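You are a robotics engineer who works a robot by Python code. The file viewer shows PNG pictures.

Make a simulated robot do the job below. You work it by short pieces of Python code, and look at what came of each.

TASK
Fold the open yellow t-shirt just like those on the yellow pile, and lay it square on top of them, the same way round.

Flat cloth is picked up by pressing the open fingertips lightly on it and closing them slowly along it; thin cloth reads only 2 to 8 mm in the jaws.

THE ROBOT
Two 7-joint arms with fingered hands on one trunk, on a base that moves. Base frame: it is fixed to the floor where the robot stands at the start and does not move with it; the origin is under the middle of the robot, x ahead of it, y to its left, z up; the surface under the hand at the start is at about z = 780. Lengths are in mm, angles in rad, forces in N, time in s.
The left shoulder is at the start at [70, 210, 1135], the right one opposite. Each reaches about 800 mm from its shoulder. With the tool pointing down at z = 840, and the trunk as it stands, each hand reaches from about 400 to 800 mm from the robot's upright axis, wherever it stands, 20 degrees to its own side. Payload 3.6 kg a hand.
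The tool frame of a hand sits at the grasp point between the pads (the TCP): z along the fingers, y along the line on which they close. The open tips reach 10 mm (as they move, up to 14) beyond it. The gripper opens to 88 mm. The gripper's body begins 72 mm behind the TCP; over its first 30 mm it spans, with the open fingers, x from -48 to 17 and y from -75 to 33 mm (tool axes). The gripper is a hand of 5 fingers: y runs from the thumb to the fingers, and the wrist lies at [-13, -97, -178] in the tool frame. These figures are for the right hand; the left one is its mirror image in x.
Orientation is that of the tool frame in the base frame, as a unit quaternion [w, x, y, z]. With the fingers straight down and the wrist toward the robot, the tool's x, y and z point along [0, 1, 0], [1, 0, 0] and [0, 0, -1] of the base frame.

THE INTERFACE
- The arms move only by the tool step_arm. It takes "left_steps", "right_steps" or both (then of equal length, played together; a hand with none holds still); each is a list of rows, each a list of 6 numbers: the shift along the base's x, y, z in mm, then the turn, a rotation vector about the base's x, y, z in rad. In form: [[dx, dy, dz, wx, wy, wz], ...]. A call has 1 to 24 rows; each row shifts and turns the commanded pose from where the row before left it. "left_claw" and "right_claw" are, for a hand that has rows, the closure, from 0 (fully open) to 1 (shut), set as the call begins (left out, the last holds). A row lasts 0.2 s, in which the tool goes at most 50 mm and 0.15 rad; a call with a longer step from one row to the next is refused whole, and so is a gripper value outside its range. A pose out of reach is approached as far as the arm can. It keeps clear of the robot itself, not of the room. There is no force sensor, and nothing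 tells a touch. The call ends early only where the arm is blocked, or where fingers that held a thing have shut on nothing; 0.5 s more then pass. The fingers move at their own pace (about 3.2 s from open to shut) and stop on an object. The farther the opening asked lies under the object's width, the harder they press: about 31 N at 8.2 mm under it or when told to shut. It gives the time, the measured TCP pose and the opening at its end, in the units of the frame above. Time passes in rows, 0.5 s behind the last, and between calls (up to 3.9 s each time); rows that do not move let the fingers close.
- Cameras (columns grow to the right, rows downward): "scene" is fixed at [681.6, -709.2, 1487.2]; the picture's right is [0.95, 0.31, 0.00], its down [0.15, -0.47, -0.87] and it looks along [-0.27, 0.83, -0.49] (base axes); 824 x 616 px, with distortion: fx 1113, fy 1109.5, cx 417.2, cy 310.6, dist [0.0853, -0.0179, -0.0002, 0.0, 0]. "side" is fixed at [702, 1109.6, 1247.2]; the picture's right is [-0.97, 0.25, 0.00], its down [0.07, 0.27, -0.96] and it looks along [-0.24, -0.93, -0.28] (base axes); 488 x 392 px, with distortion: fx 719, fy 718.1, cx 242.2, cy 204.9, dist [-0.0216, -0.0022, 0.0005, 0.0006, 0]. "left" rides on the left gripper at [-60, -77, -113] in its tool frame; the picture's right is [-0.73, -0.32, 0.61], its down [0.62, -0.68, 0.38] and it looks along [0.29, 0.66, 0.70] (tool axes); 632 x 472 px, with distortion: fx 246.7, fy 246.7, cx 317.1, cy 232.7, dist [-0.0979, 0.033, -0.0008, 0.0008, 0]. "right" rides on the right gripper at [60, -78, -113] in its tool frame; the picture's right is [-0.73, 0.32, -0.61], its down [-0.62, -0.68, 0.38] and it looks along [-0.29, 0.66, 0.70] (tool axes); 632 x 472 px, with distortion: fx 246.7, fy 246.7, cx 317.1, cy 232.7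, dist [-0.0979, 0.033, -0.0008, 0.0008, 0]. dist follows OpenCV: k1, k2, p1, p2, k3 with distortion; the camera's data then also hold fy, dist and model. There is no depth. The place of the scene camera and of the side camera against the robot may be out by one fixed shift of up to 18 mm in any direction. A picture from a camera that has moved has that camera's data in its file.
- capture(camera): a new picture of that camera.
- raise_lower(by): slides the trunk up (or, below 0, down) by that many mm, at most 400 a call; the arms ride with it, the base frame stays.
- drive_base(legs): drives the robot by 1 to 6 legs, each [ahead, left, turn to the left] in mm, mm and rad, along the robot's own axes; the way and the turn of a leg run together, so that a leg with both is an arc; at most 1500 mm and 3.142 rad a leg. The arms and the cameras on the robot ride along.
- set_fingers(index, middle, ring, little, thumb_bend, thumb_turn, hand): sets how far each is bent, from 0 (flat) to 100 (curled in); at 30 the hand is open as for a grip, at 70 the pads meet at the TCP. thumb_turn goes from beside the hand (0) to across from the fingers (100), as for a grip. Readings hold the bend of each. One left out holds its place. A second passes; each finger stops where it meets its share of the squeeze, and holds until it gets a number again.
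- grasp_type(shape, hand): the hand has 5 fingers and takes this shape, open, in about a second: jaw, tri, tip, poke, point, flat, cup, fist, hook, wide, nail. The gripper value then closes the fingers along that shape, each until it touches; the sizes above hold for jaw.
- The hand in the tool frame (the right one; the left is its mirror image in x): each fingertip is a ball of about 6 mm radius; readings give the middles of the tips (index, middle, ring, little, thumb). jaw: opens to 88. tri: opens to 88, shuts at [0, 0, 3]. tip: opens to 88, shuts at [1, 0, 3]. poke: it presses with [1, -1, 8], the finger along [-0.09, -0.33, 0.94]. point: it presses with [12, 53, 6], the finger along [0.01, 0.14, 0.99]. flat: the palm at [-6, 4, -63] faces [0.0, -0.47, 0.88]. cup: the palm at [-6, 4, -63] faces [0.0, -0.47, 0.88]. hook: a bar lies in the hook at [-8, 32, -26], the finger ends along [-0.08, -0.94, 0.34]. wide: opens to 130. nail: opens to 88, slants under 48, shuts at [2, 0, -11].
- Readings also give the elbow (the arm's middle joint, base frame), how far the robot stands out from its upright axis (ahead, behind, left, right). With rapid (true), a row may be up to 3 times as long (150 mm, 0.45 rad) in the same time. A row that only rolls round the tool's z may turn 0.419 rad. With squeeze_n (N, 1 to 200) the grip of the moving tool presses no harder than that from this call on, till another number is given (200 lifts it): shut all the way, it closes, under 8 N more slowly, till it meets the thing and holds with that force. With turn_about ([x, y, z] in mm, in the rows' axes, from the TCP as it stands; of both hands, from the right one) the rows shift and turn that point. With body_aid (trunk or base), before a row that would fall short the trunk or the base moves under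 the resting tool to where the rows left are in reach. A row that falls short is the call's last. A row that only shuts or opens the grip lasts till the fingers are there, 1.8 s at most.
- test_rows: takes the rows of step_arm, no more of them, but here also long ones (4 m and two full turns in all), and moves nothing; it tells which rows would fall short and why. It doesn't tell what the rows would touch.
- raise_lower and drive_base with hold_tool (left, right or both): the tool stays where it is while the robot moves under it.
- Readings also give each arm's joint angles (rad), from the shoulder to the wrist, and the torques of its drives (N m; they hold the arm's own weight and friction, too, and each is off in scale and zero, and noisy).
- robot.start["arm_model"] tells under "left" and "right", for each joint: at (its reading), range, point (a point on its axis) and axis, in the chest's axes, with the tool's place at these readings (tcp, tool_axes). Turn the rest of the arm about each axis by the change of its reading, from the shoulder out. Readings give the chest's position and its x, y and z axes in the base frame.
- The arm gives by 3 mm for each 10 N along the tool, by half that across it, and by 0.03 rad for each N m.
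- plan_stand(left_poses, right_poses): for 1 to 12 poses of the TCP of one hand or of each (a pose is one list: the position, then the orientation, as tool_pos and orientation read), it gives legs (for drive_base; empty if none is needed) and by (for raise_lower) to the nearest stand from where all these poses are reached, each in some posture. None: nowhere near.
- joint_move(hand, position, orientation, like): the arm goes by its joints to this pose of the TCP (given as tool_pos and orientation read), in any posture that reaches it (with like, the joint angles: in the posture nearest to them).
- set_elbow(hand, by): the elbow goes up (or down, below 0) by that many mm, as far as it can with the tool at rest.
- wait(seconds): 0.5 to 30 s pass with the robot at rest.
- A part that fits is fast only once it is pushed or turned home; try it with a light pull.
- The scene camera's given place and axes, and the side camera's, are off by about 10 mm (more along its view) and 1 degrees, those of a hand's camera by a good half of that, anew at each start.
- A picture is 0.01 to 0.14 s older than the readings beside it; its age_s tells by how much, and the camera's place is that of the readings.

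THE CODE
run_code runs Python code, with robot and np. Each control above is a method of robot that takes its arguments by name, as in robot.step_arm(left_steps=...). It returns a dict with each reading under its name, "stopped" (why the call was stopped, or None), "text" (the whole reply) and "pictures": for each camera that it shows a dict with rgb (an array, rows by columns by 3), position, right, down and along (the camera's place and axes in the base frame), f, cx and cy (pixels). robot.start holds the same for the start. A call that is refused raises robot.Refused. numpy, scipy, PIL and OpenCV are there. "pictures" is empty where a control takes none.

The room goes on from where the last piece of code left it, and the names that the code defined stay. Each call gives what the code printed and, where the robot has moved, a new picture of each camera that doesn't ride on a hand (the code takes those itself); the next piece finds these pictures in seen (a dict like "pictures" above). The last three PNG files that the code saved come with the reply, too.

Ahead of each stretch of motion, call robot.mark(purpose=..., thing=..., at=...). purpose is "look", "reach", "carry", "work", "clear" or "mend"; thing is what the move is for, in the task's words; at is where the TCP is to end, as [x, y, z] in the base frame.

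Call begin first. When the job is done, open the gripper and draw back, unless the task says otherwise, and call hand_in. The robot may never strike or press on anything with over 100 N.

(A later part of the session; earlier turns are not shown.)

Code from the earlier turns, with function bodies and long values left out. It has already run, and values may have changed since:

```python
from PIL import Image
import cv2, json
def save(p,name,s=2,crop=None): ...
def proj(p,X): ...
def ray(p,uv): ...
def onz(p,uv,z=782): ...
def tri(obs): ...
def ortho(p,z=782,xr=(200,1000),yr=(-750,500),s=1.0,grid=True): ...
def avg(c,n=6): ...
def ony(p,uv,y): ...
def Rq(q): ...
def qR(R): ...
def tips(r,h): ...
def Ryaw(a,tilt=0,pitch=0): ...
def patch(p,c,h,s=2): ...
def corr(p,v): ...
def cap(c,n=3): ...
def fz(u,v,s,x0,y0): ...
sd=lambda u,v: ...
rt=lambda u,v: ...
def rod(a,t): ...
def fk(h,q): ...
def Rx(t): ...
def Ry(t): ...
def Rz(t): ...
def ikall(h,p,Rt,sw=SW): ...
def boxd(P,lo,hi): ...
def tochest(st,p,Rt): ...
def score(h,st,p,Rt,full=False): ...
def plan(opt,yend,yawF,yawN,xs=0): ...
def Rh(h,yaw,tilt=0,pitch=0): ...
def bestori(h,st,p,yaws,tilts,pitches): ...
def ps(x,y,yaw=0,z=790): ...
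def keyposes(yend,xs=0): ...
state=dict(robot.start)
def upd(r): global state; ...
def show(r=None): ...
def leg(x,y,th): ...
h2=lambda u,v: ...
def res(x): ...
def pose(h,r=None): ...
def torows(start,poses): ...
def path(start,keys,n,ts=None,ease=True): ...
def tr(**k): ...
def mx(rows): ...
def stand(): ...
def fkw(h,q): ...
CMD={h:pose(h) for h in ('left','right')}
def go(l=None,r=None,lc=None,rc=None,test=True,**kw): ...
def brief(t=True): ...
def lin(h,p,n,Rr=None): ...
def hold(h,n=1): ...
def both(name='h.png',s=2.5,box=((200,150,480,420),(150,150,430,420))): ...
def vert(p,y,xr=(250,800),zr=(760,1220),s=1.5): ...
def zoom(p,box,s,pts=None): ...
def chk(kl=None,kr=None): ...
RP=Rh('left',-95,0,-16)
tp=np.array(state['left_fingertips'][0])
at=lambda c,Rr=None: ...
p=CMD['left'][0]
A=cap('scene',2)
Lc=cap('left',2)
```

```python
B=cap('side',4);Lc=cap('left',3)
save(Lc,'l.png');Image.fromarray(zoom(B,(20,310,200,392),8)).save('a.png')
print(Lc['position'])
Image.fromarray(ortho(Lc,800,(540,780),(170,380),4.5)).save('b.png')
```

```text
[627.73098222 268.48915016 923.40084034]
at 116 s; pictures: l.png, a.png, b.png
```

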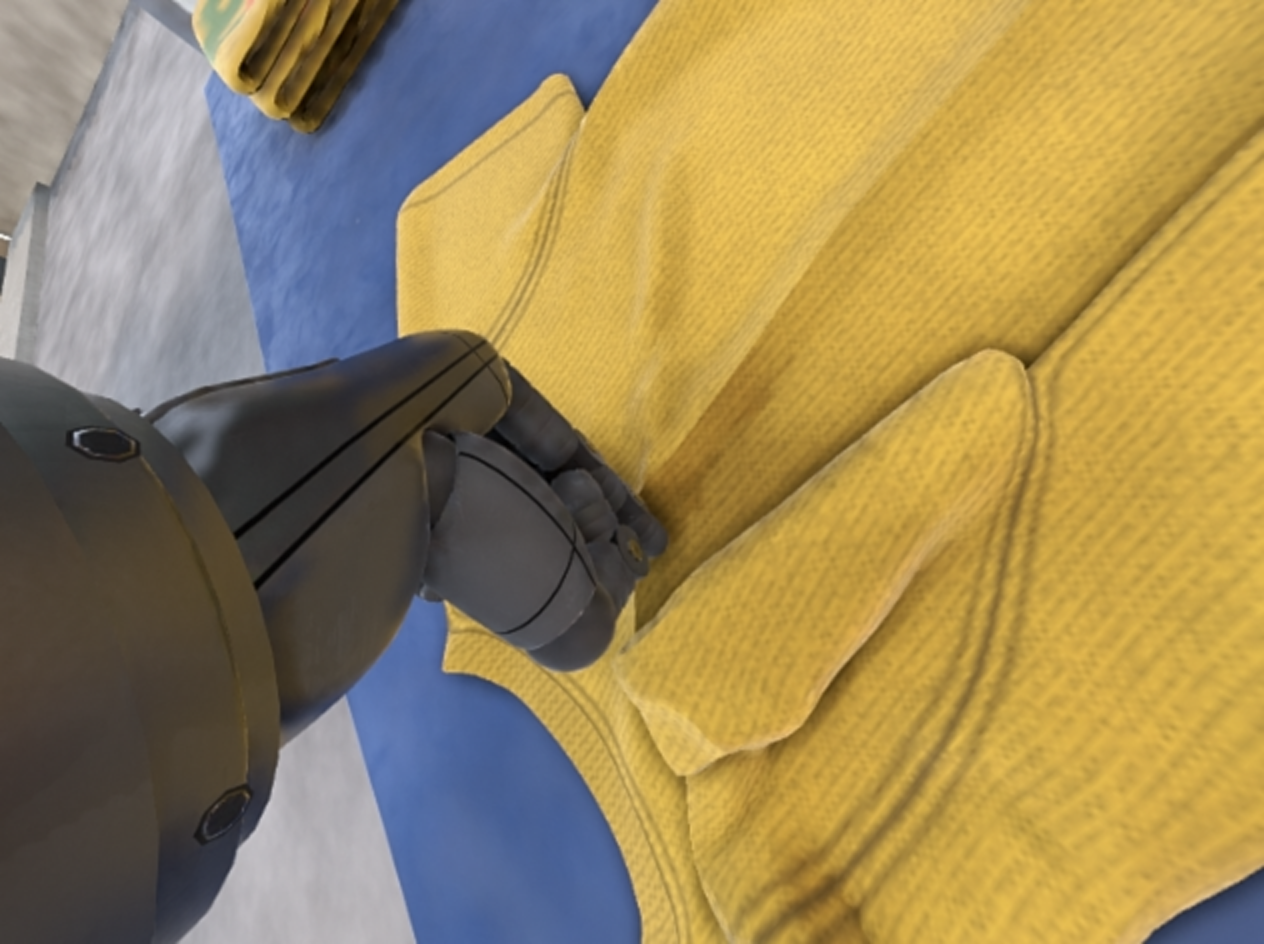

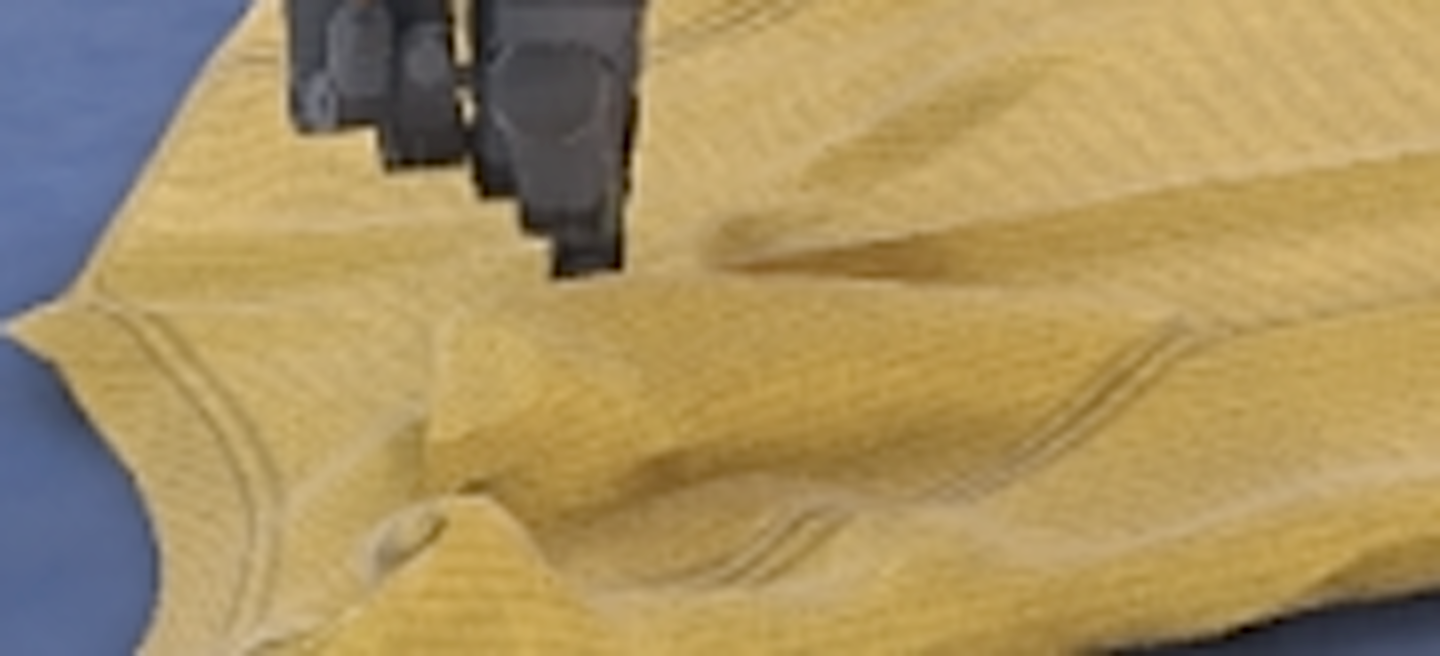

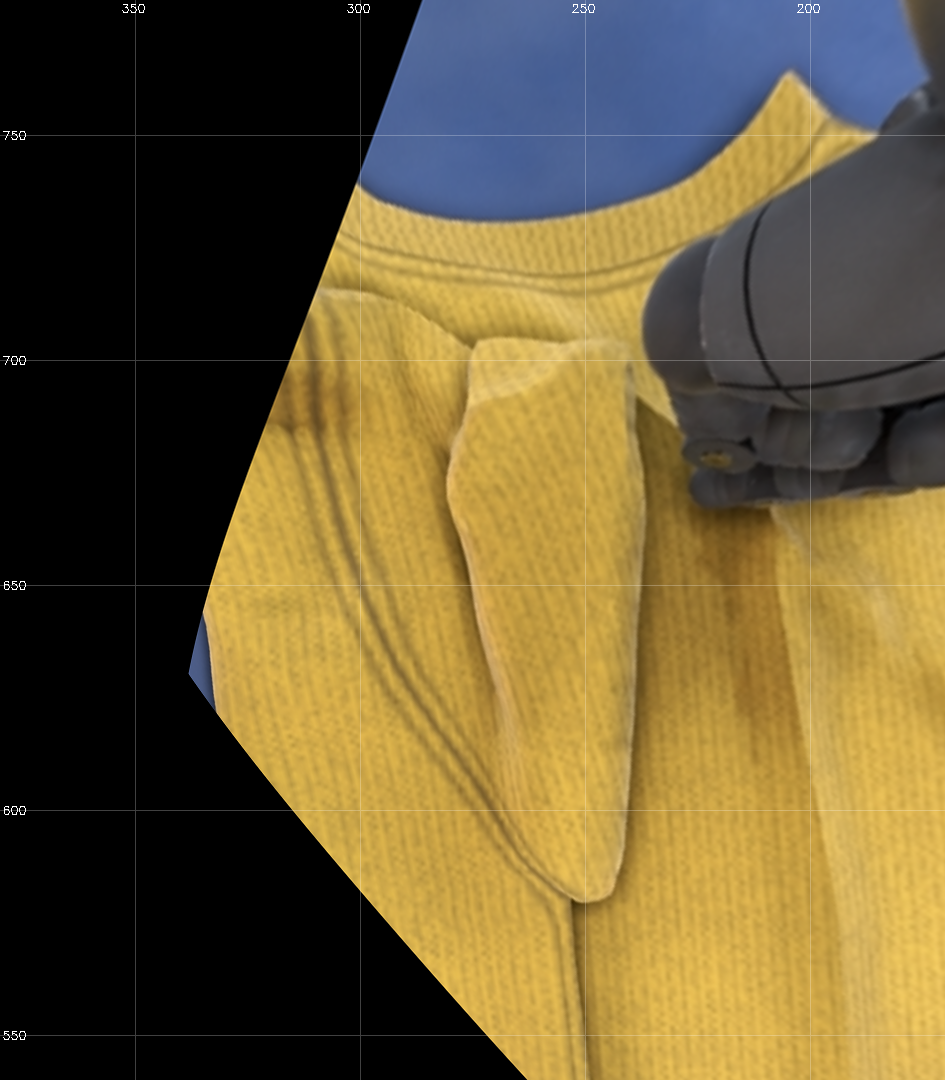

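```python
robot.mark(purpose='mend',thing='open yellow t-shirt',at=[672,240,797])
RLn=Rh('left',-90)
go(lin('left',[672,232,835],4,RLn))
upd(robot.grasp_type(shape='jaw',hand='left'))
upd(robot.set_fingers(hand='left',index=57,middle=57,ring=57,little=57,thumb_bend=65))
go(path(CMD['left'],[([672,238,825],RLn),([672,238,797.5],RLn)],5,ts=[.3,1]))
print(tips(state,'left').round(1))
A=cap('scene',2);Lc=cap('left',2)
Image.fromarray(np.hstack([zoom(A,(600,410,790,560),4.8),zoom(Lc,(260,150,480,390),3)])).save('a.png')
```

```text
left [671.6 231.9 835.3] err [-0.4 -0.1  0.3] rot [ 0.002 -0.002  0.002] w 0.0 tipz [833.1 874.5 881.5 887.3 870.5]
    bend [71.0, 93.0, 95.0, 96.0, 100.0, 100.0] tq [5.22, 4.35, 3.08, 0.53, 0.23, 0.24, 0.07]
right [308.5  50.  850.7] err [-1.5 -0.   0.7] rot [ 0.     0.003 -0.   ] w 46.5 tipz [846.9 848.6 853.8 865.  849. ]
    bend [49.0, 48.0, 48.0, 48.0, 50.0, 100.0] tq [9.43, 0.35, 4.0, 4.01, 0.09, 0.54, 0.07]
t 117.6 chest [112.5, 168.1, 1239.5]
left [672.2 238.2 798.2] err [0.2 0.2 0.7] rot [-0.     0.002  0.004] w 19.0 tipz [794.3 795.2 798.4 808.  794.9]
    bend [56.0, 56.0, 56.0, 56.0, 65.0, 98.0] tq [4.89, 4.57, 2.26, 0.25, 0.13, 0.13, 0.06]
right [308.4  50.  850.7] err [-1.6 -0.   0.7] rot [ 0.     0.003 -0.   ] w 46.5 tipz [846.9 848.6 853.8 865.  849. ]
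    bend [49.0, 48.0, 48.0, 48.0, 50.0, 100.0] tq [8.94, -0.41, 4.71, 3.84, 0.17, 0.46, -0.06]
t 120.9 chest [112.6, 167.9, 1239.6]
[[666.6 216.1 794.3]
 [681.9 217.4 795.2]
 [695.  216.4 798.4]
 [708.7 214.1 808. ]
 [666.4 251.6 794.9]]
at 121 s; pictures: scene, side, a.png
```

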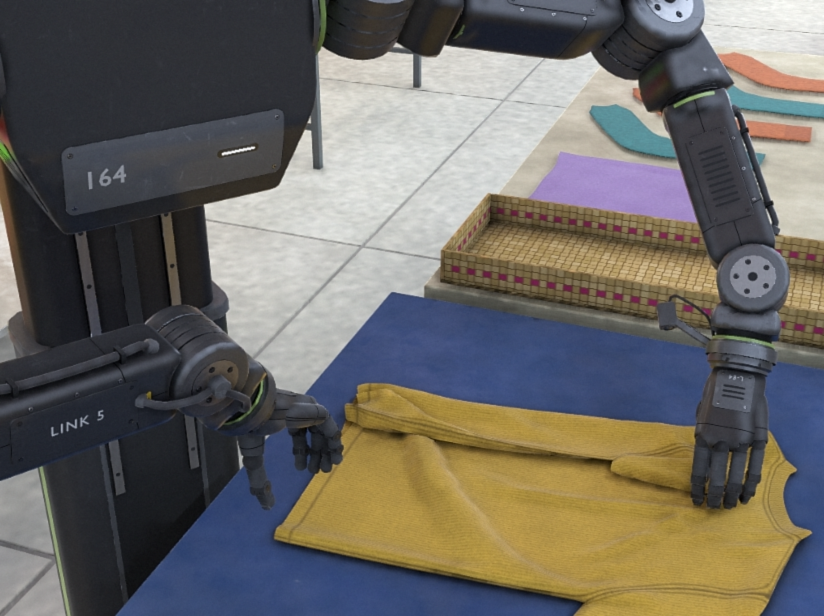

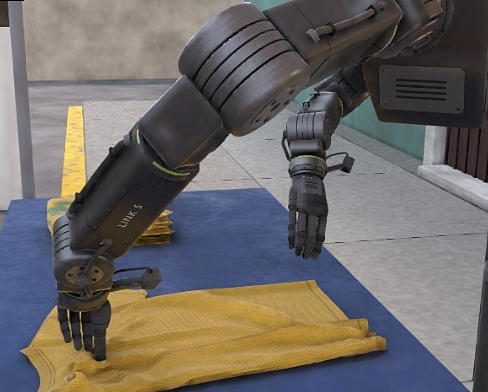

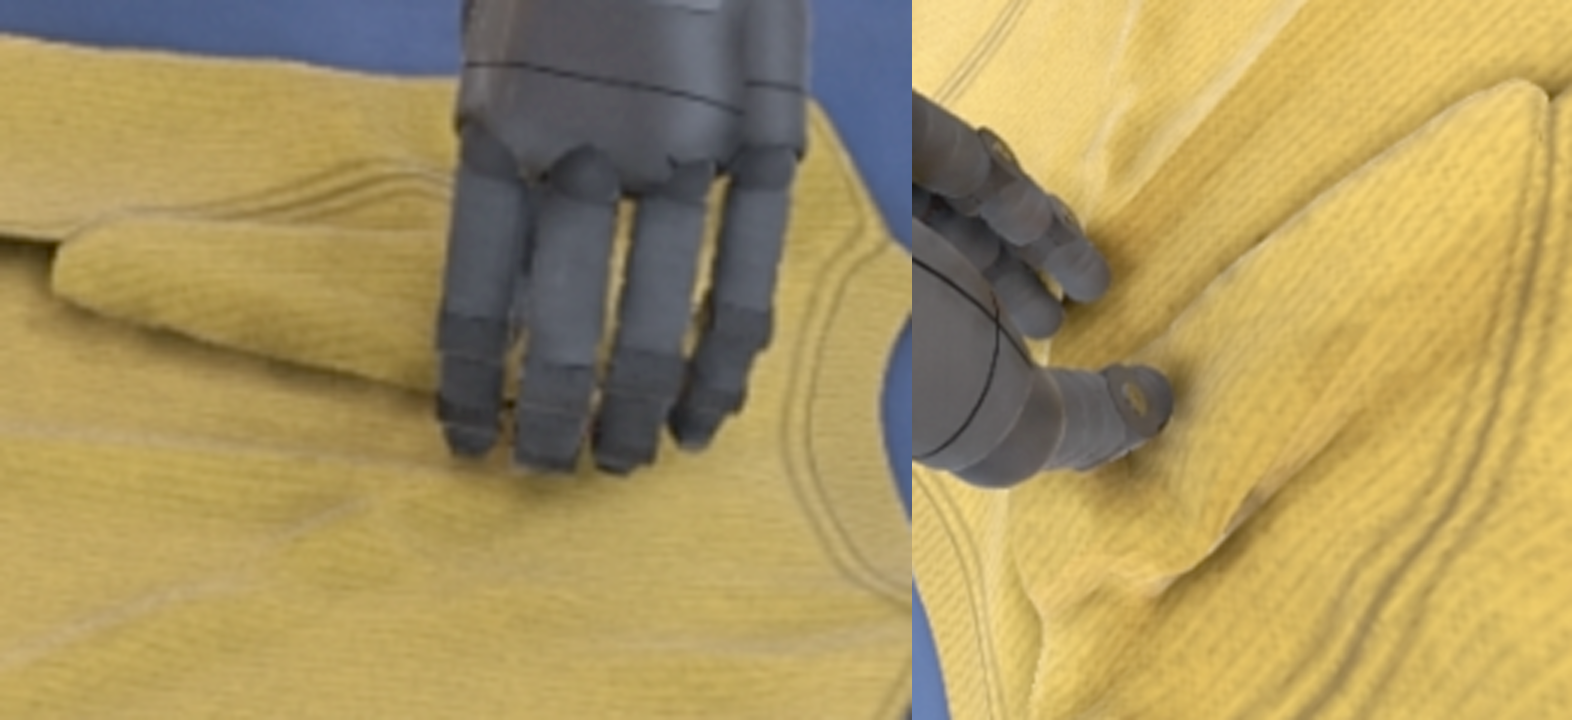

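```python
go(hold('left'),None,1,None,test=False,squeeze_n=12)
both('a.png')
go(path(CMD['left'],[([673,230,812],Rh('left',-90,0,10)),([674,208,816],Rh('left',-90,0,30))],7))
A=cap('scene',2);Lc=cap('left',2)
Image.fromarray(np.hstack([zoom(A,(600,410,790,560),4.8),zoom(Lc,(260,150,480,390),3)])).save('b.png')
```

```text
left [671.9 237.9 798.2] err [-0.1 -0.1  0.7] rot [-0.     0.002  0.004] w 0.0 tipz [794.3 794.3 798.5 807.8 794.3]
    bend [70.0, 71.0, 71.0, 71.0, 32.0, 100.0] tq [5.36, 4.89, 2.49, 0.16, 0.13, 0.19, 0.04]
right [308.4  49.9 850.7] err [-1.6 -0.1  0.7] rot [ 0.     0.003 -0.   ] w 46.5 tipz [846.9 848.6 853.8 865.  849. ]
    bend [49.0, 48.0, 48.0, 48.0, 50.0, 100.0] tq [9.04, -0.03, 4.2, 4.06, 0.11, 0.53, -0.03]
t 122.8 chest [112.4, 167.9, 1239.5]
left [673.2 208.8 816. ] err [-0.8  0.8  0. ] rot [-0.     0.003 -0.003] w 0.0 tipz [814.8 814.3 817.7 826.1 812.7]
    bend [70.0, 71.0, 71.0, 71.0, 70.0, 100.0] tq [4.51, 8.41, 2.9, 1.13, 0.47, -0.45, 0.08]
right [308.5  50.  850.7] err [-1.5 -0.   0.7] rot [ 0.     0.003 -0.   ] w 46.5 tipz [846.9 848.6 853.8 865.  849. ]
    bend [49.0, 48.0, 48.0, 48.0, 50.0, 100.0] tq [9.61, -0.43, 4.6, 4.24, 0.1, 0.57, -0.05]
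t 125.3 chest [112.4, 168.2, 1239.2]
at 125 s; pictures: scene, side, a.png, b.png
```

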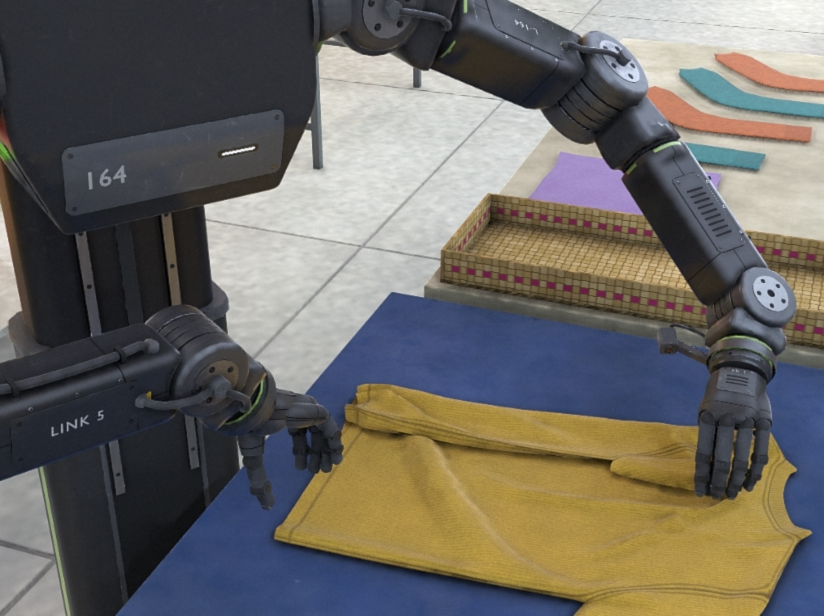

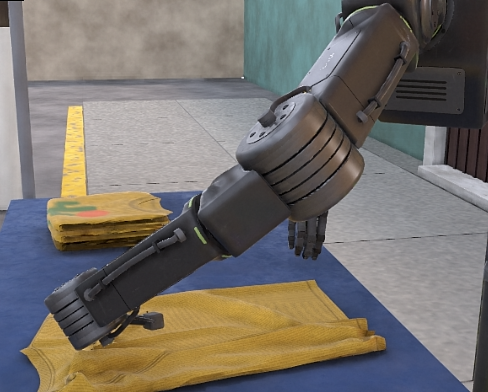

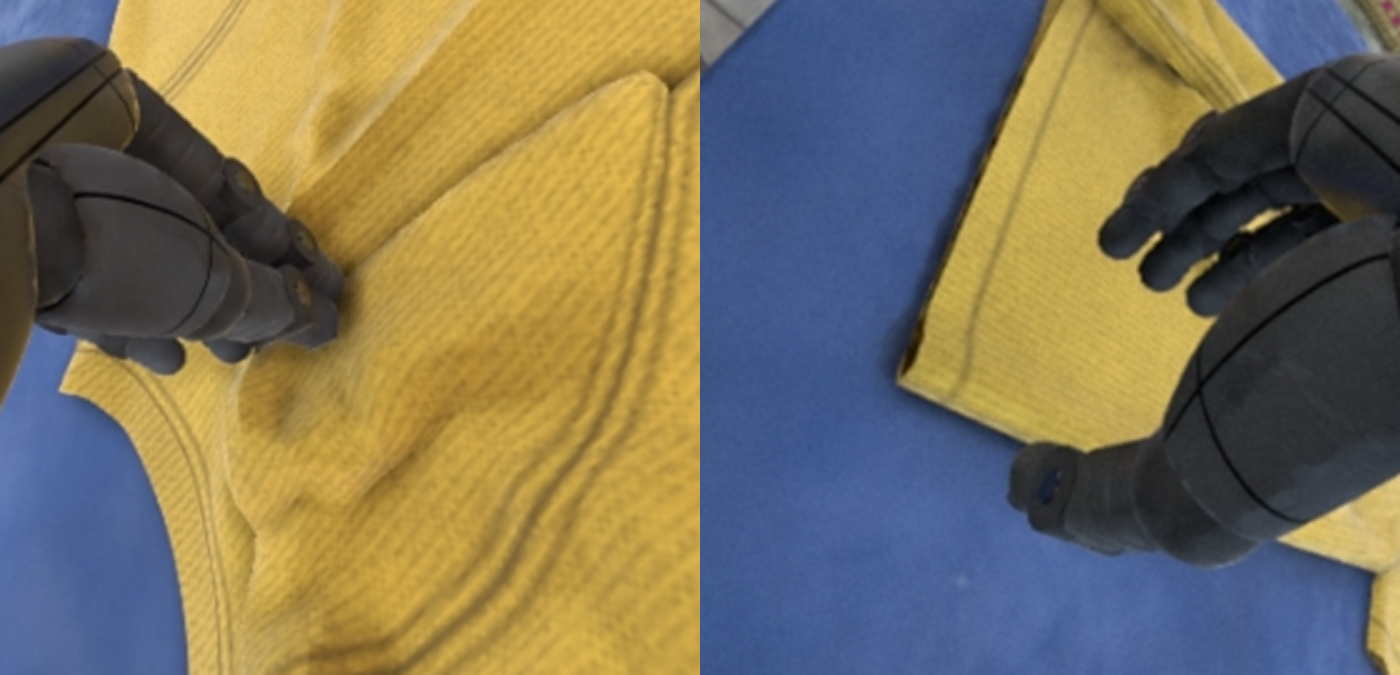

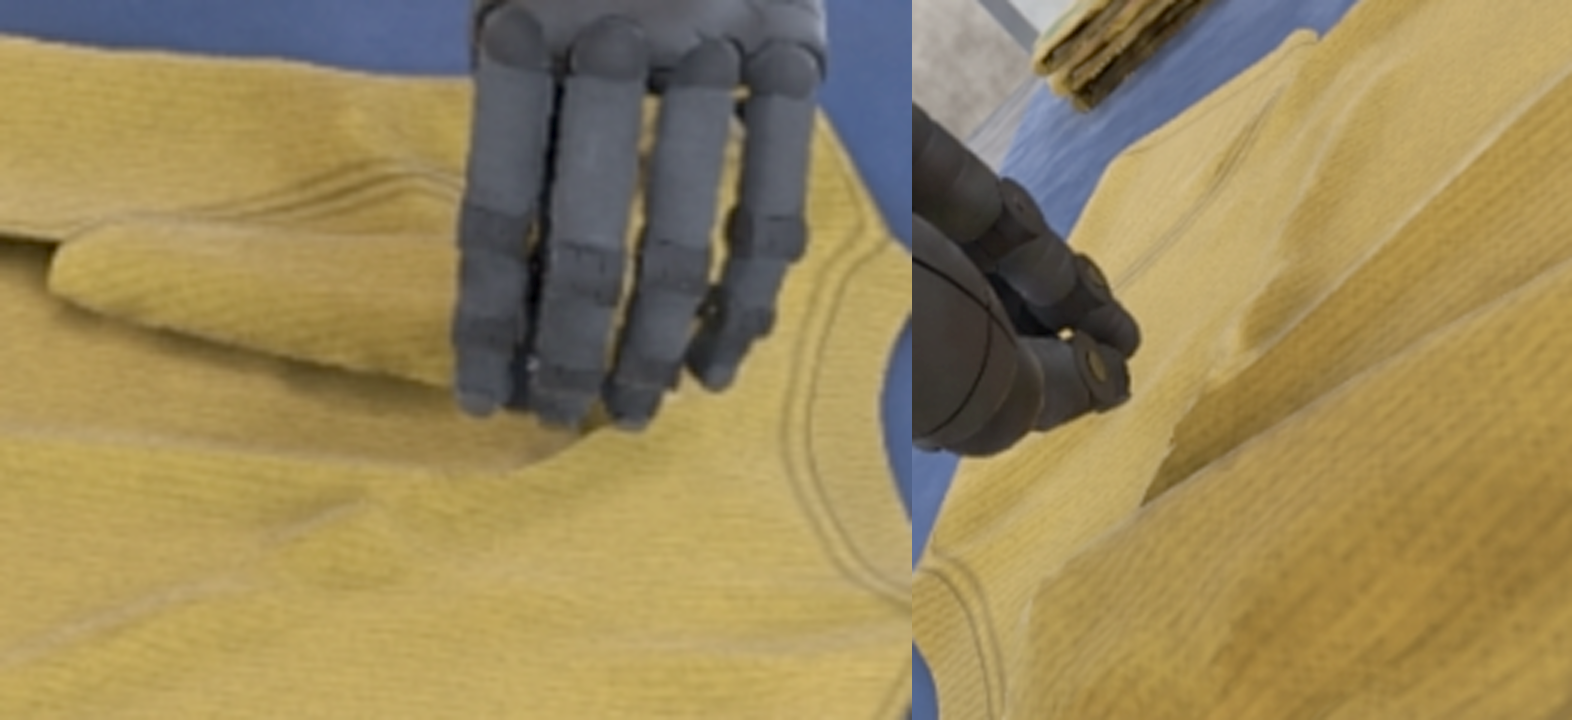

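```python
robot.mark(purpose='reach',thing='open yellow t-shirt',at=[660,-10,830])
go(path(CMD['left'],[([685,175,860],Rh('left',-100,0,12)),([690,110,880],Rh('left',-108,0,0))],8),None,.35,None)
A=cap('scene',3);B=cap('side',3);Lc=cap('left',3)
Image.fromarray(np.hstack([ortho(p,785,(250,820),(-80,400),1.7) for p in (A,B)])).save('a.png')
save(Lc,'l.png')
Image.fromarray(np.vstack([zoom(A,(590,400,824,540),6),zoom(B,(10,310,186,392),8)[:,:1404]])).save('b.png')
```

```text
left [689.2 110.5 880.1] err [-0.8  0.5  0.1] rot [ 0.004 -0.001 -0.001] w 56.5 tipz [876.9 875.8 879.6 889.9 878.4]
    bend [44.0, 44.0, 44.0, 45.0, 44.0, 99.0] tq [8.53, 5.07, 3.53, 1.29, 0.32, 0.22, 0.06]
right [308.4  50.2 850.7] err [-1.6  0.2  0.7] rot [ 0.     0.003 -0.   ] w 46.5 tipz [846.9 848.6 853.8 865.  849. ]
    bend [49.0, 48.0, 48.0, 48.0, 50.0, 100.0] tq [9.25, 0.12, 4.44, 3.94, 0.24, 0.59, -0.03]
t 127.5 chest [112.8, 167.6, 1238.7]
at 128 s; pictures: scene, side, a.png, l.png, b.png
```

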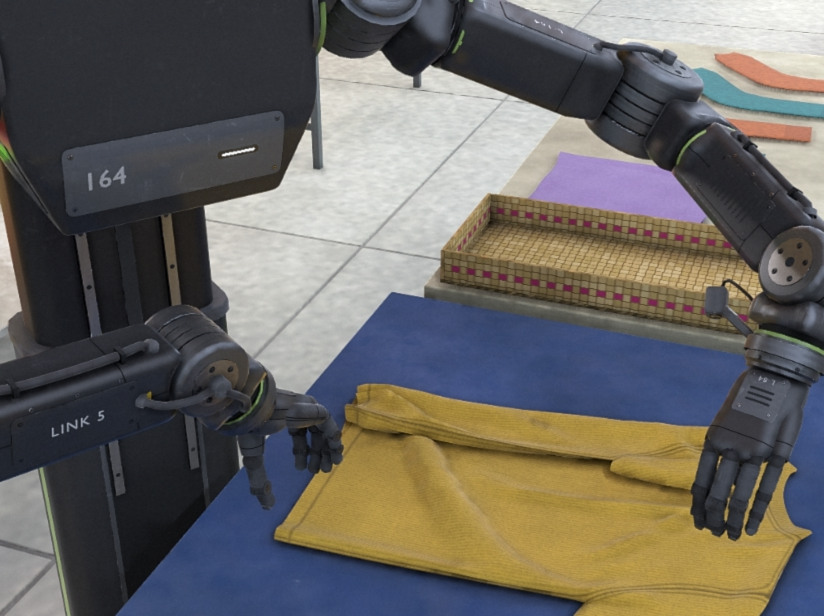

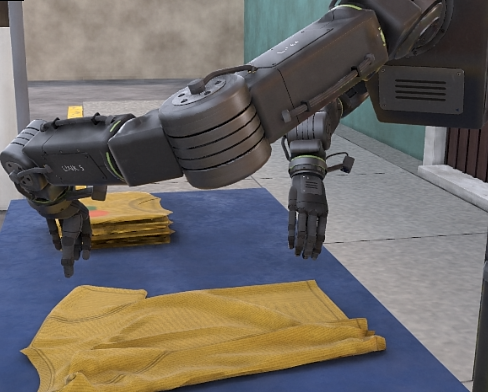

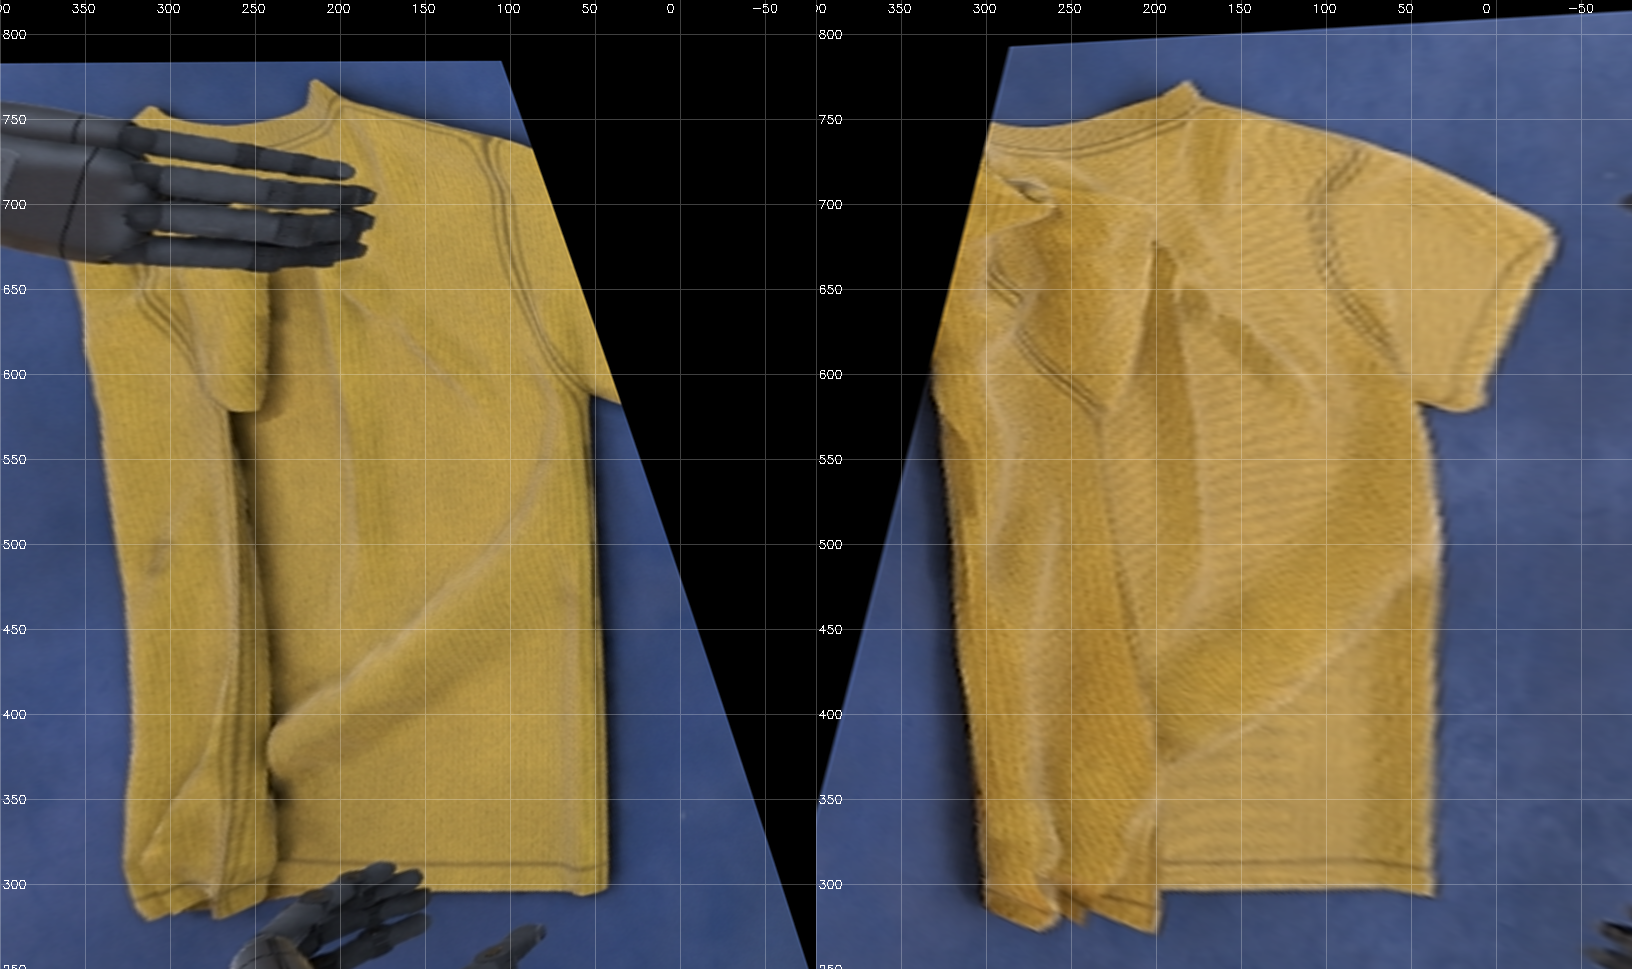

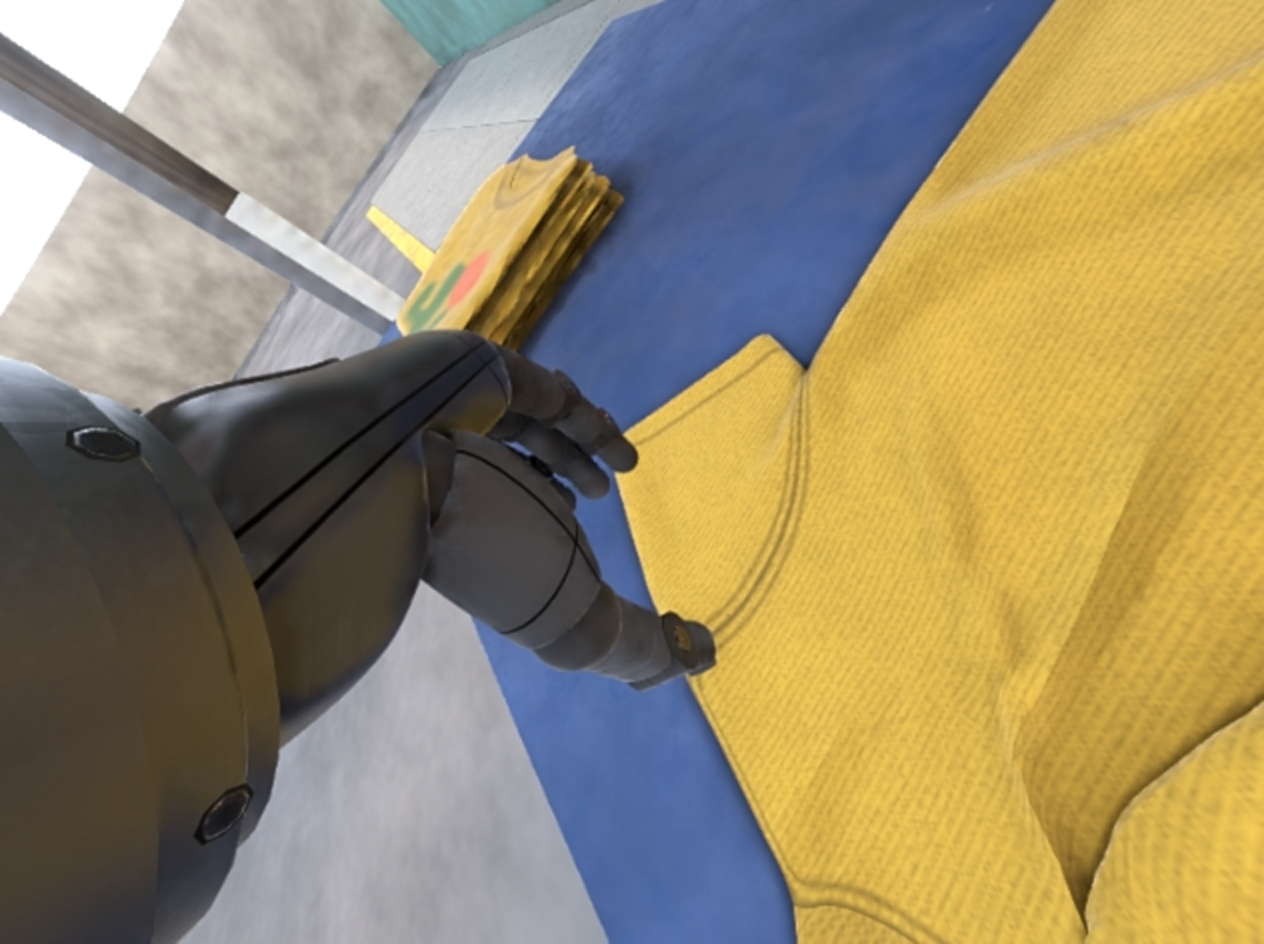

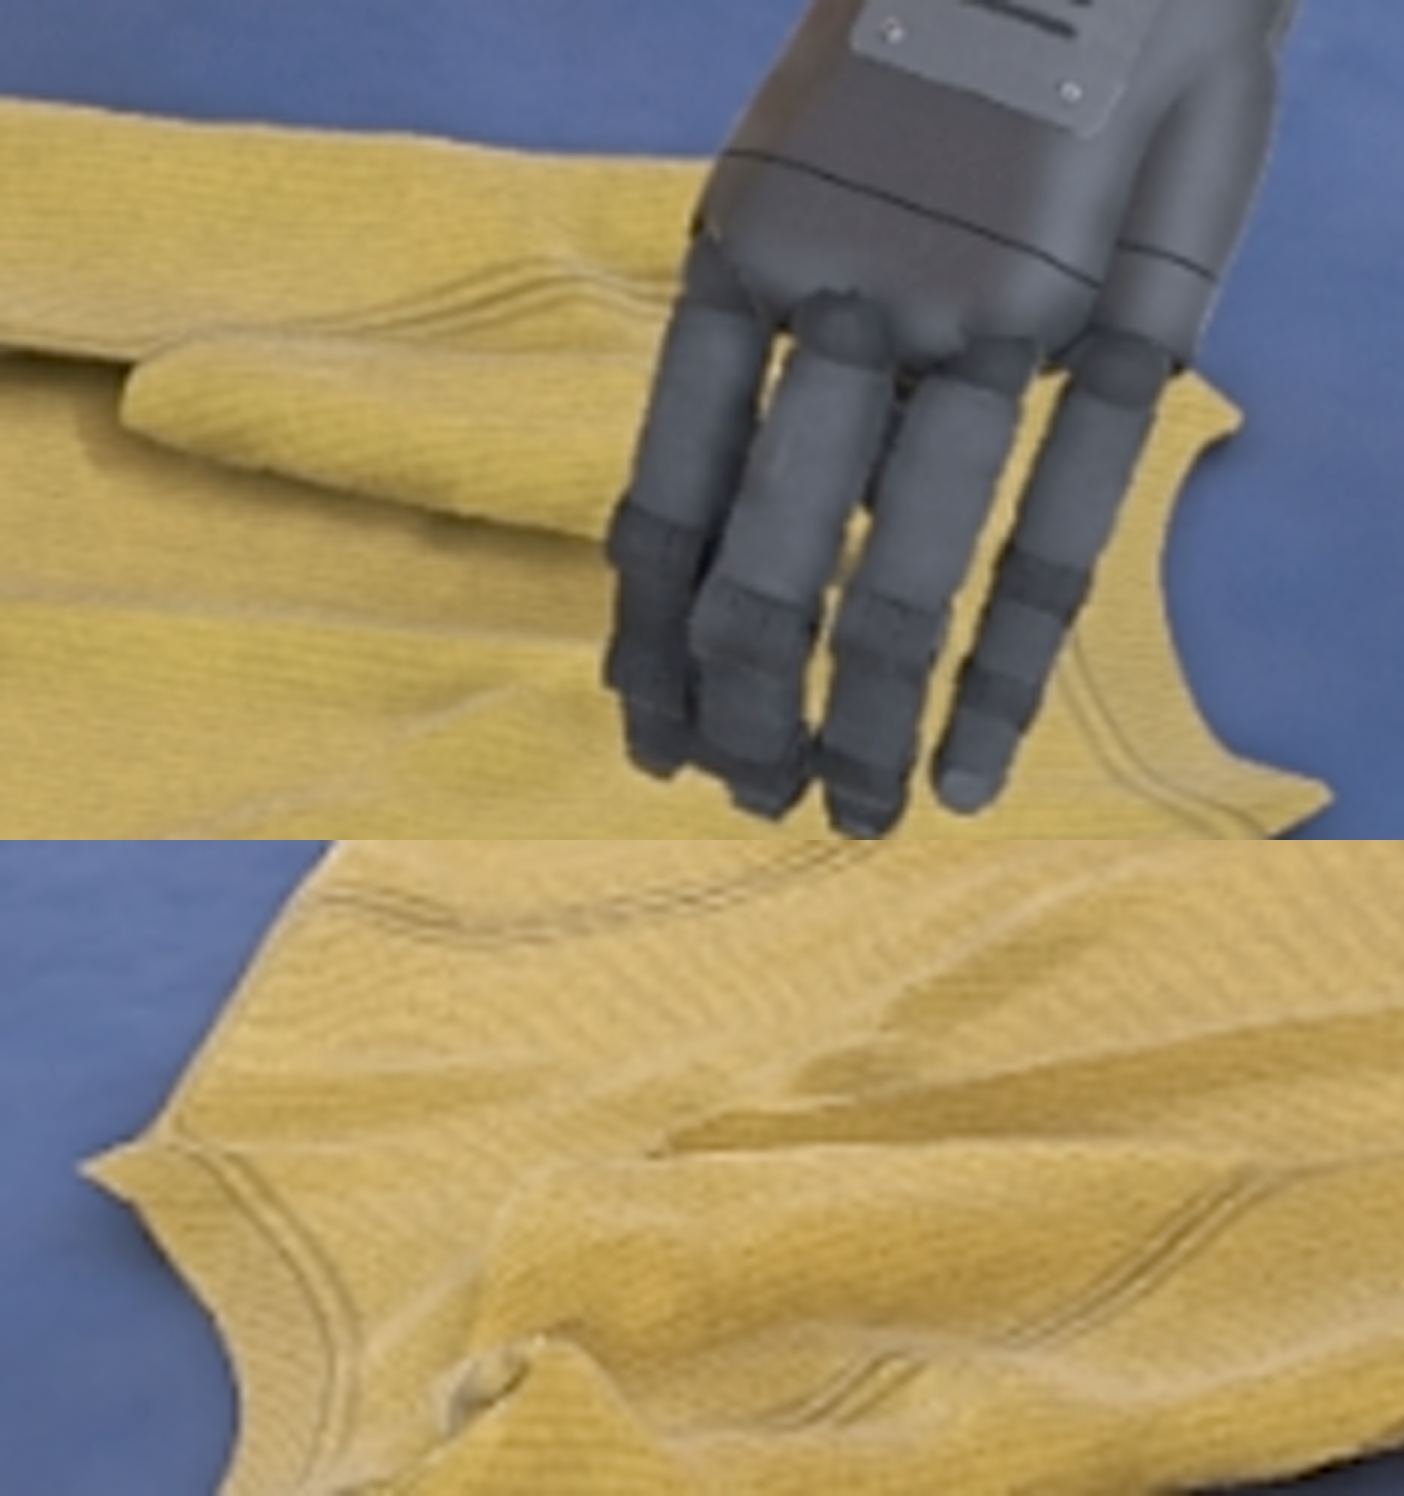

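```python
robot.mark(purpose='reach',thing='open yellow t-shirt',at=[664,-2,790])
RLb=Rh('left',-115,0,-2);RRb=Rh('right',88,0,4.5)
kl=[([664.5,-2,790],RLb),([660,40,865],Rh('left',-105,0,3)),([651,140,910],Rh('left',-85,0,12)),([642,240,870],Rh('left',-63,0,20)),([637,280,815],Rh('left',-55,0,25))]
kr=[([313,62,790],RRb),([311,77,822],Rh('right',88,0,0)),([308,112,838],Rh('right',88,0,-3)),([304,147,824],Rh('right',88,0,-6)),([303,161,803],Rh('right',88,0,-8))]
print(chk(kl,kr))
n=8
go(path(CMD['left'],[([668,15,840],Rh('left',-114)),([664.5,-2,812],RLb)],n),path(CMD['right'],[([313,62,812],RRb)],n))
upd(robot.set_fingers(hand='left',index=38,middle=38,ring=38,little=38,thumb_bend=68))
upd(robot.set_fingers(hand='right',index=68,middle=68,ring=68,little=68,thumb_bend=35))
Lc=cap('left',2);Rc=cap('right',2)
def otips(p,z,xr,yr,s,h):
    im=ortho(p,z,xr,yr,s)
    for t in tips(state,h): cv2.circle(im,(int((yr[1]-t[1])*s),int((xr[1]-t[0])*s)),int(6*s),(255,0,0),1)
    return im
Image.fromarray(np.hstack([otips(Lc,783,(560,760),(-80,110),4,'left'),otips(Rc,783,(250,450),(-20,170),4,'right')])).save('a.png')
```

```text
every row is in reach
left [664.2  -2.3 812.6] err [-0.3 -0.3  0.6] rot [ 0.003  0.003 -0.001] w 56.5 tipz [808.3 807.2 810.9 821.2 812.1]
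    bend [44.0, 44.0, 44.0, 45.0, 44.0, 99.0] tq [10.96, 2.7, 2.46, 2.02, 0.25, 0.16, 0.07]
right [311.9  61.9 813.2] err [-1.1 -0.1  1.2] rot [0.006 0.007 0.003] w 46.5 tipz [812.6 812.4 815.6 825.1 808.9]
    bend [49.0, 48.0, 48.0, 48.0, 50.0, 100.0] tq [9.58, -1.36, 4.96, 3.21, 0.22, 0.47, 0.08]
t 129.6 chest [113.1, 166.8, 1240.1]
at 132 s; pictures: scene, side, a.png
```

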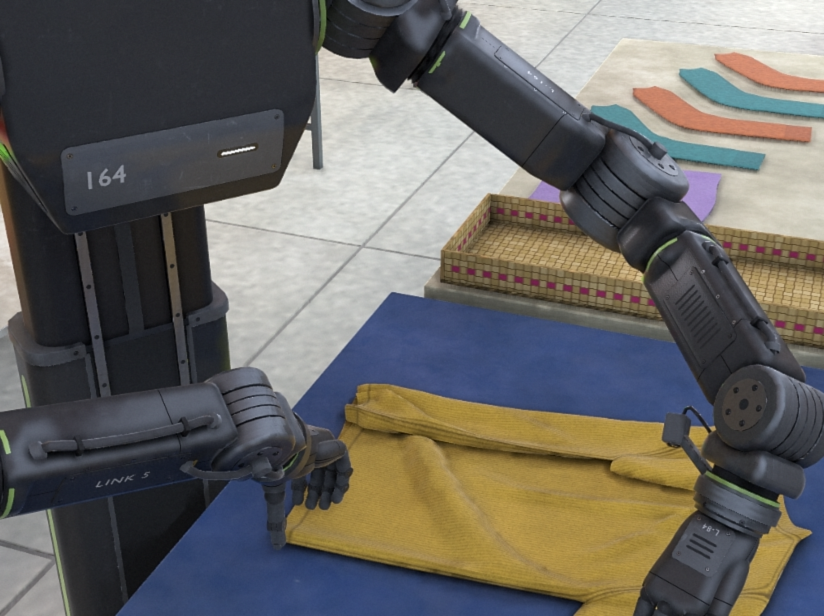

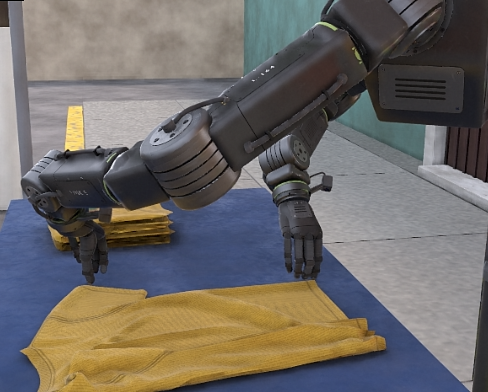

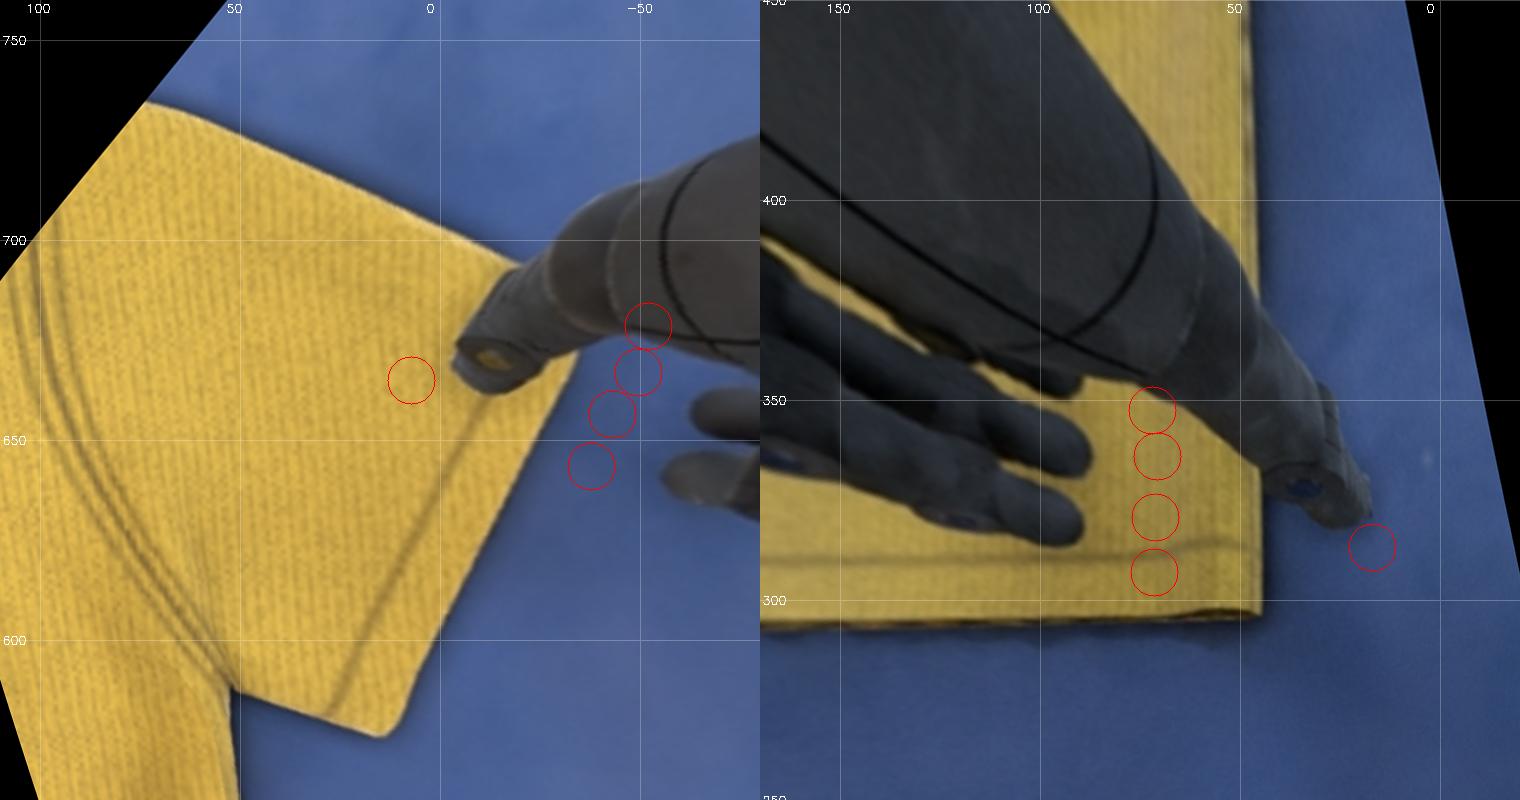

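```python
go(lin('left',[665,-2,789],4),lin('right',[315,65,788.2],4),test=False)
upd(robot.set_fingers(hand='right',thumb_bend=72))
upd(robot.set_fingers(hand='left',index=71,middle=71,ring=71,little=70));brief()
both('a.png')
```

```text
left [664.   -2.3 791.2] err [-1.  -0.3  2.2] rot [ 0.001  0.004 -0.001] w 35.0 tipz [786.  786.9 789.2 801.8 789.6]
    bend [38.0, 38.0, 38.0, 39.0, 68.0, 100.0] tq [9.15, 2.47, 1.71, 1.67, 0.15, 0.11, 0.03]
right [313.1  65.8 791.2] err [-1.9  0.8  3. ] rot [-0.002  0.007  0.003] w 38.8 tipz [788.5 789.2 791.4 801.2 785.7]
    bend [69.0, 69.0, 68.0, 67.0, 35.0, 100.0] tq [9.08, -0.11, 3.06, 2.06, -0.25, 0.01, -0.15]
t 132.9 chest [111.9, 167.6, 1240.3]
left [664.   -3.2 791.7] err [-1.  -1.2  2.7] rot [-0.005  0.007  0.001] w 26.8 tipz [785.9 788.  789.6 798.2 790.1]
    bend [44.0, 47.0, 59.0, 57.0, 68.0, 100.0] tq [7.83, 2.97, 0.74, 1.36, -0.12, -0.49, 0.03]
right [313.4  64.8 790.5] err [-1.6 -0.2  2.3] rot [0.006 0.005 0.003] w 0.0 tipz [788.  788.3 790.8 800.6 789.3]
    bend [67.0, 69.0, 68.0, 67.0, 73.0, 100.0] tq [8.2, -0.76, 3.46, 3.49, 0.26, 0.15, -0.05]
t 135.8 chest [112.2, 166.7, 1240.2]
at 136 s; pictures: scene, side, a.png
```

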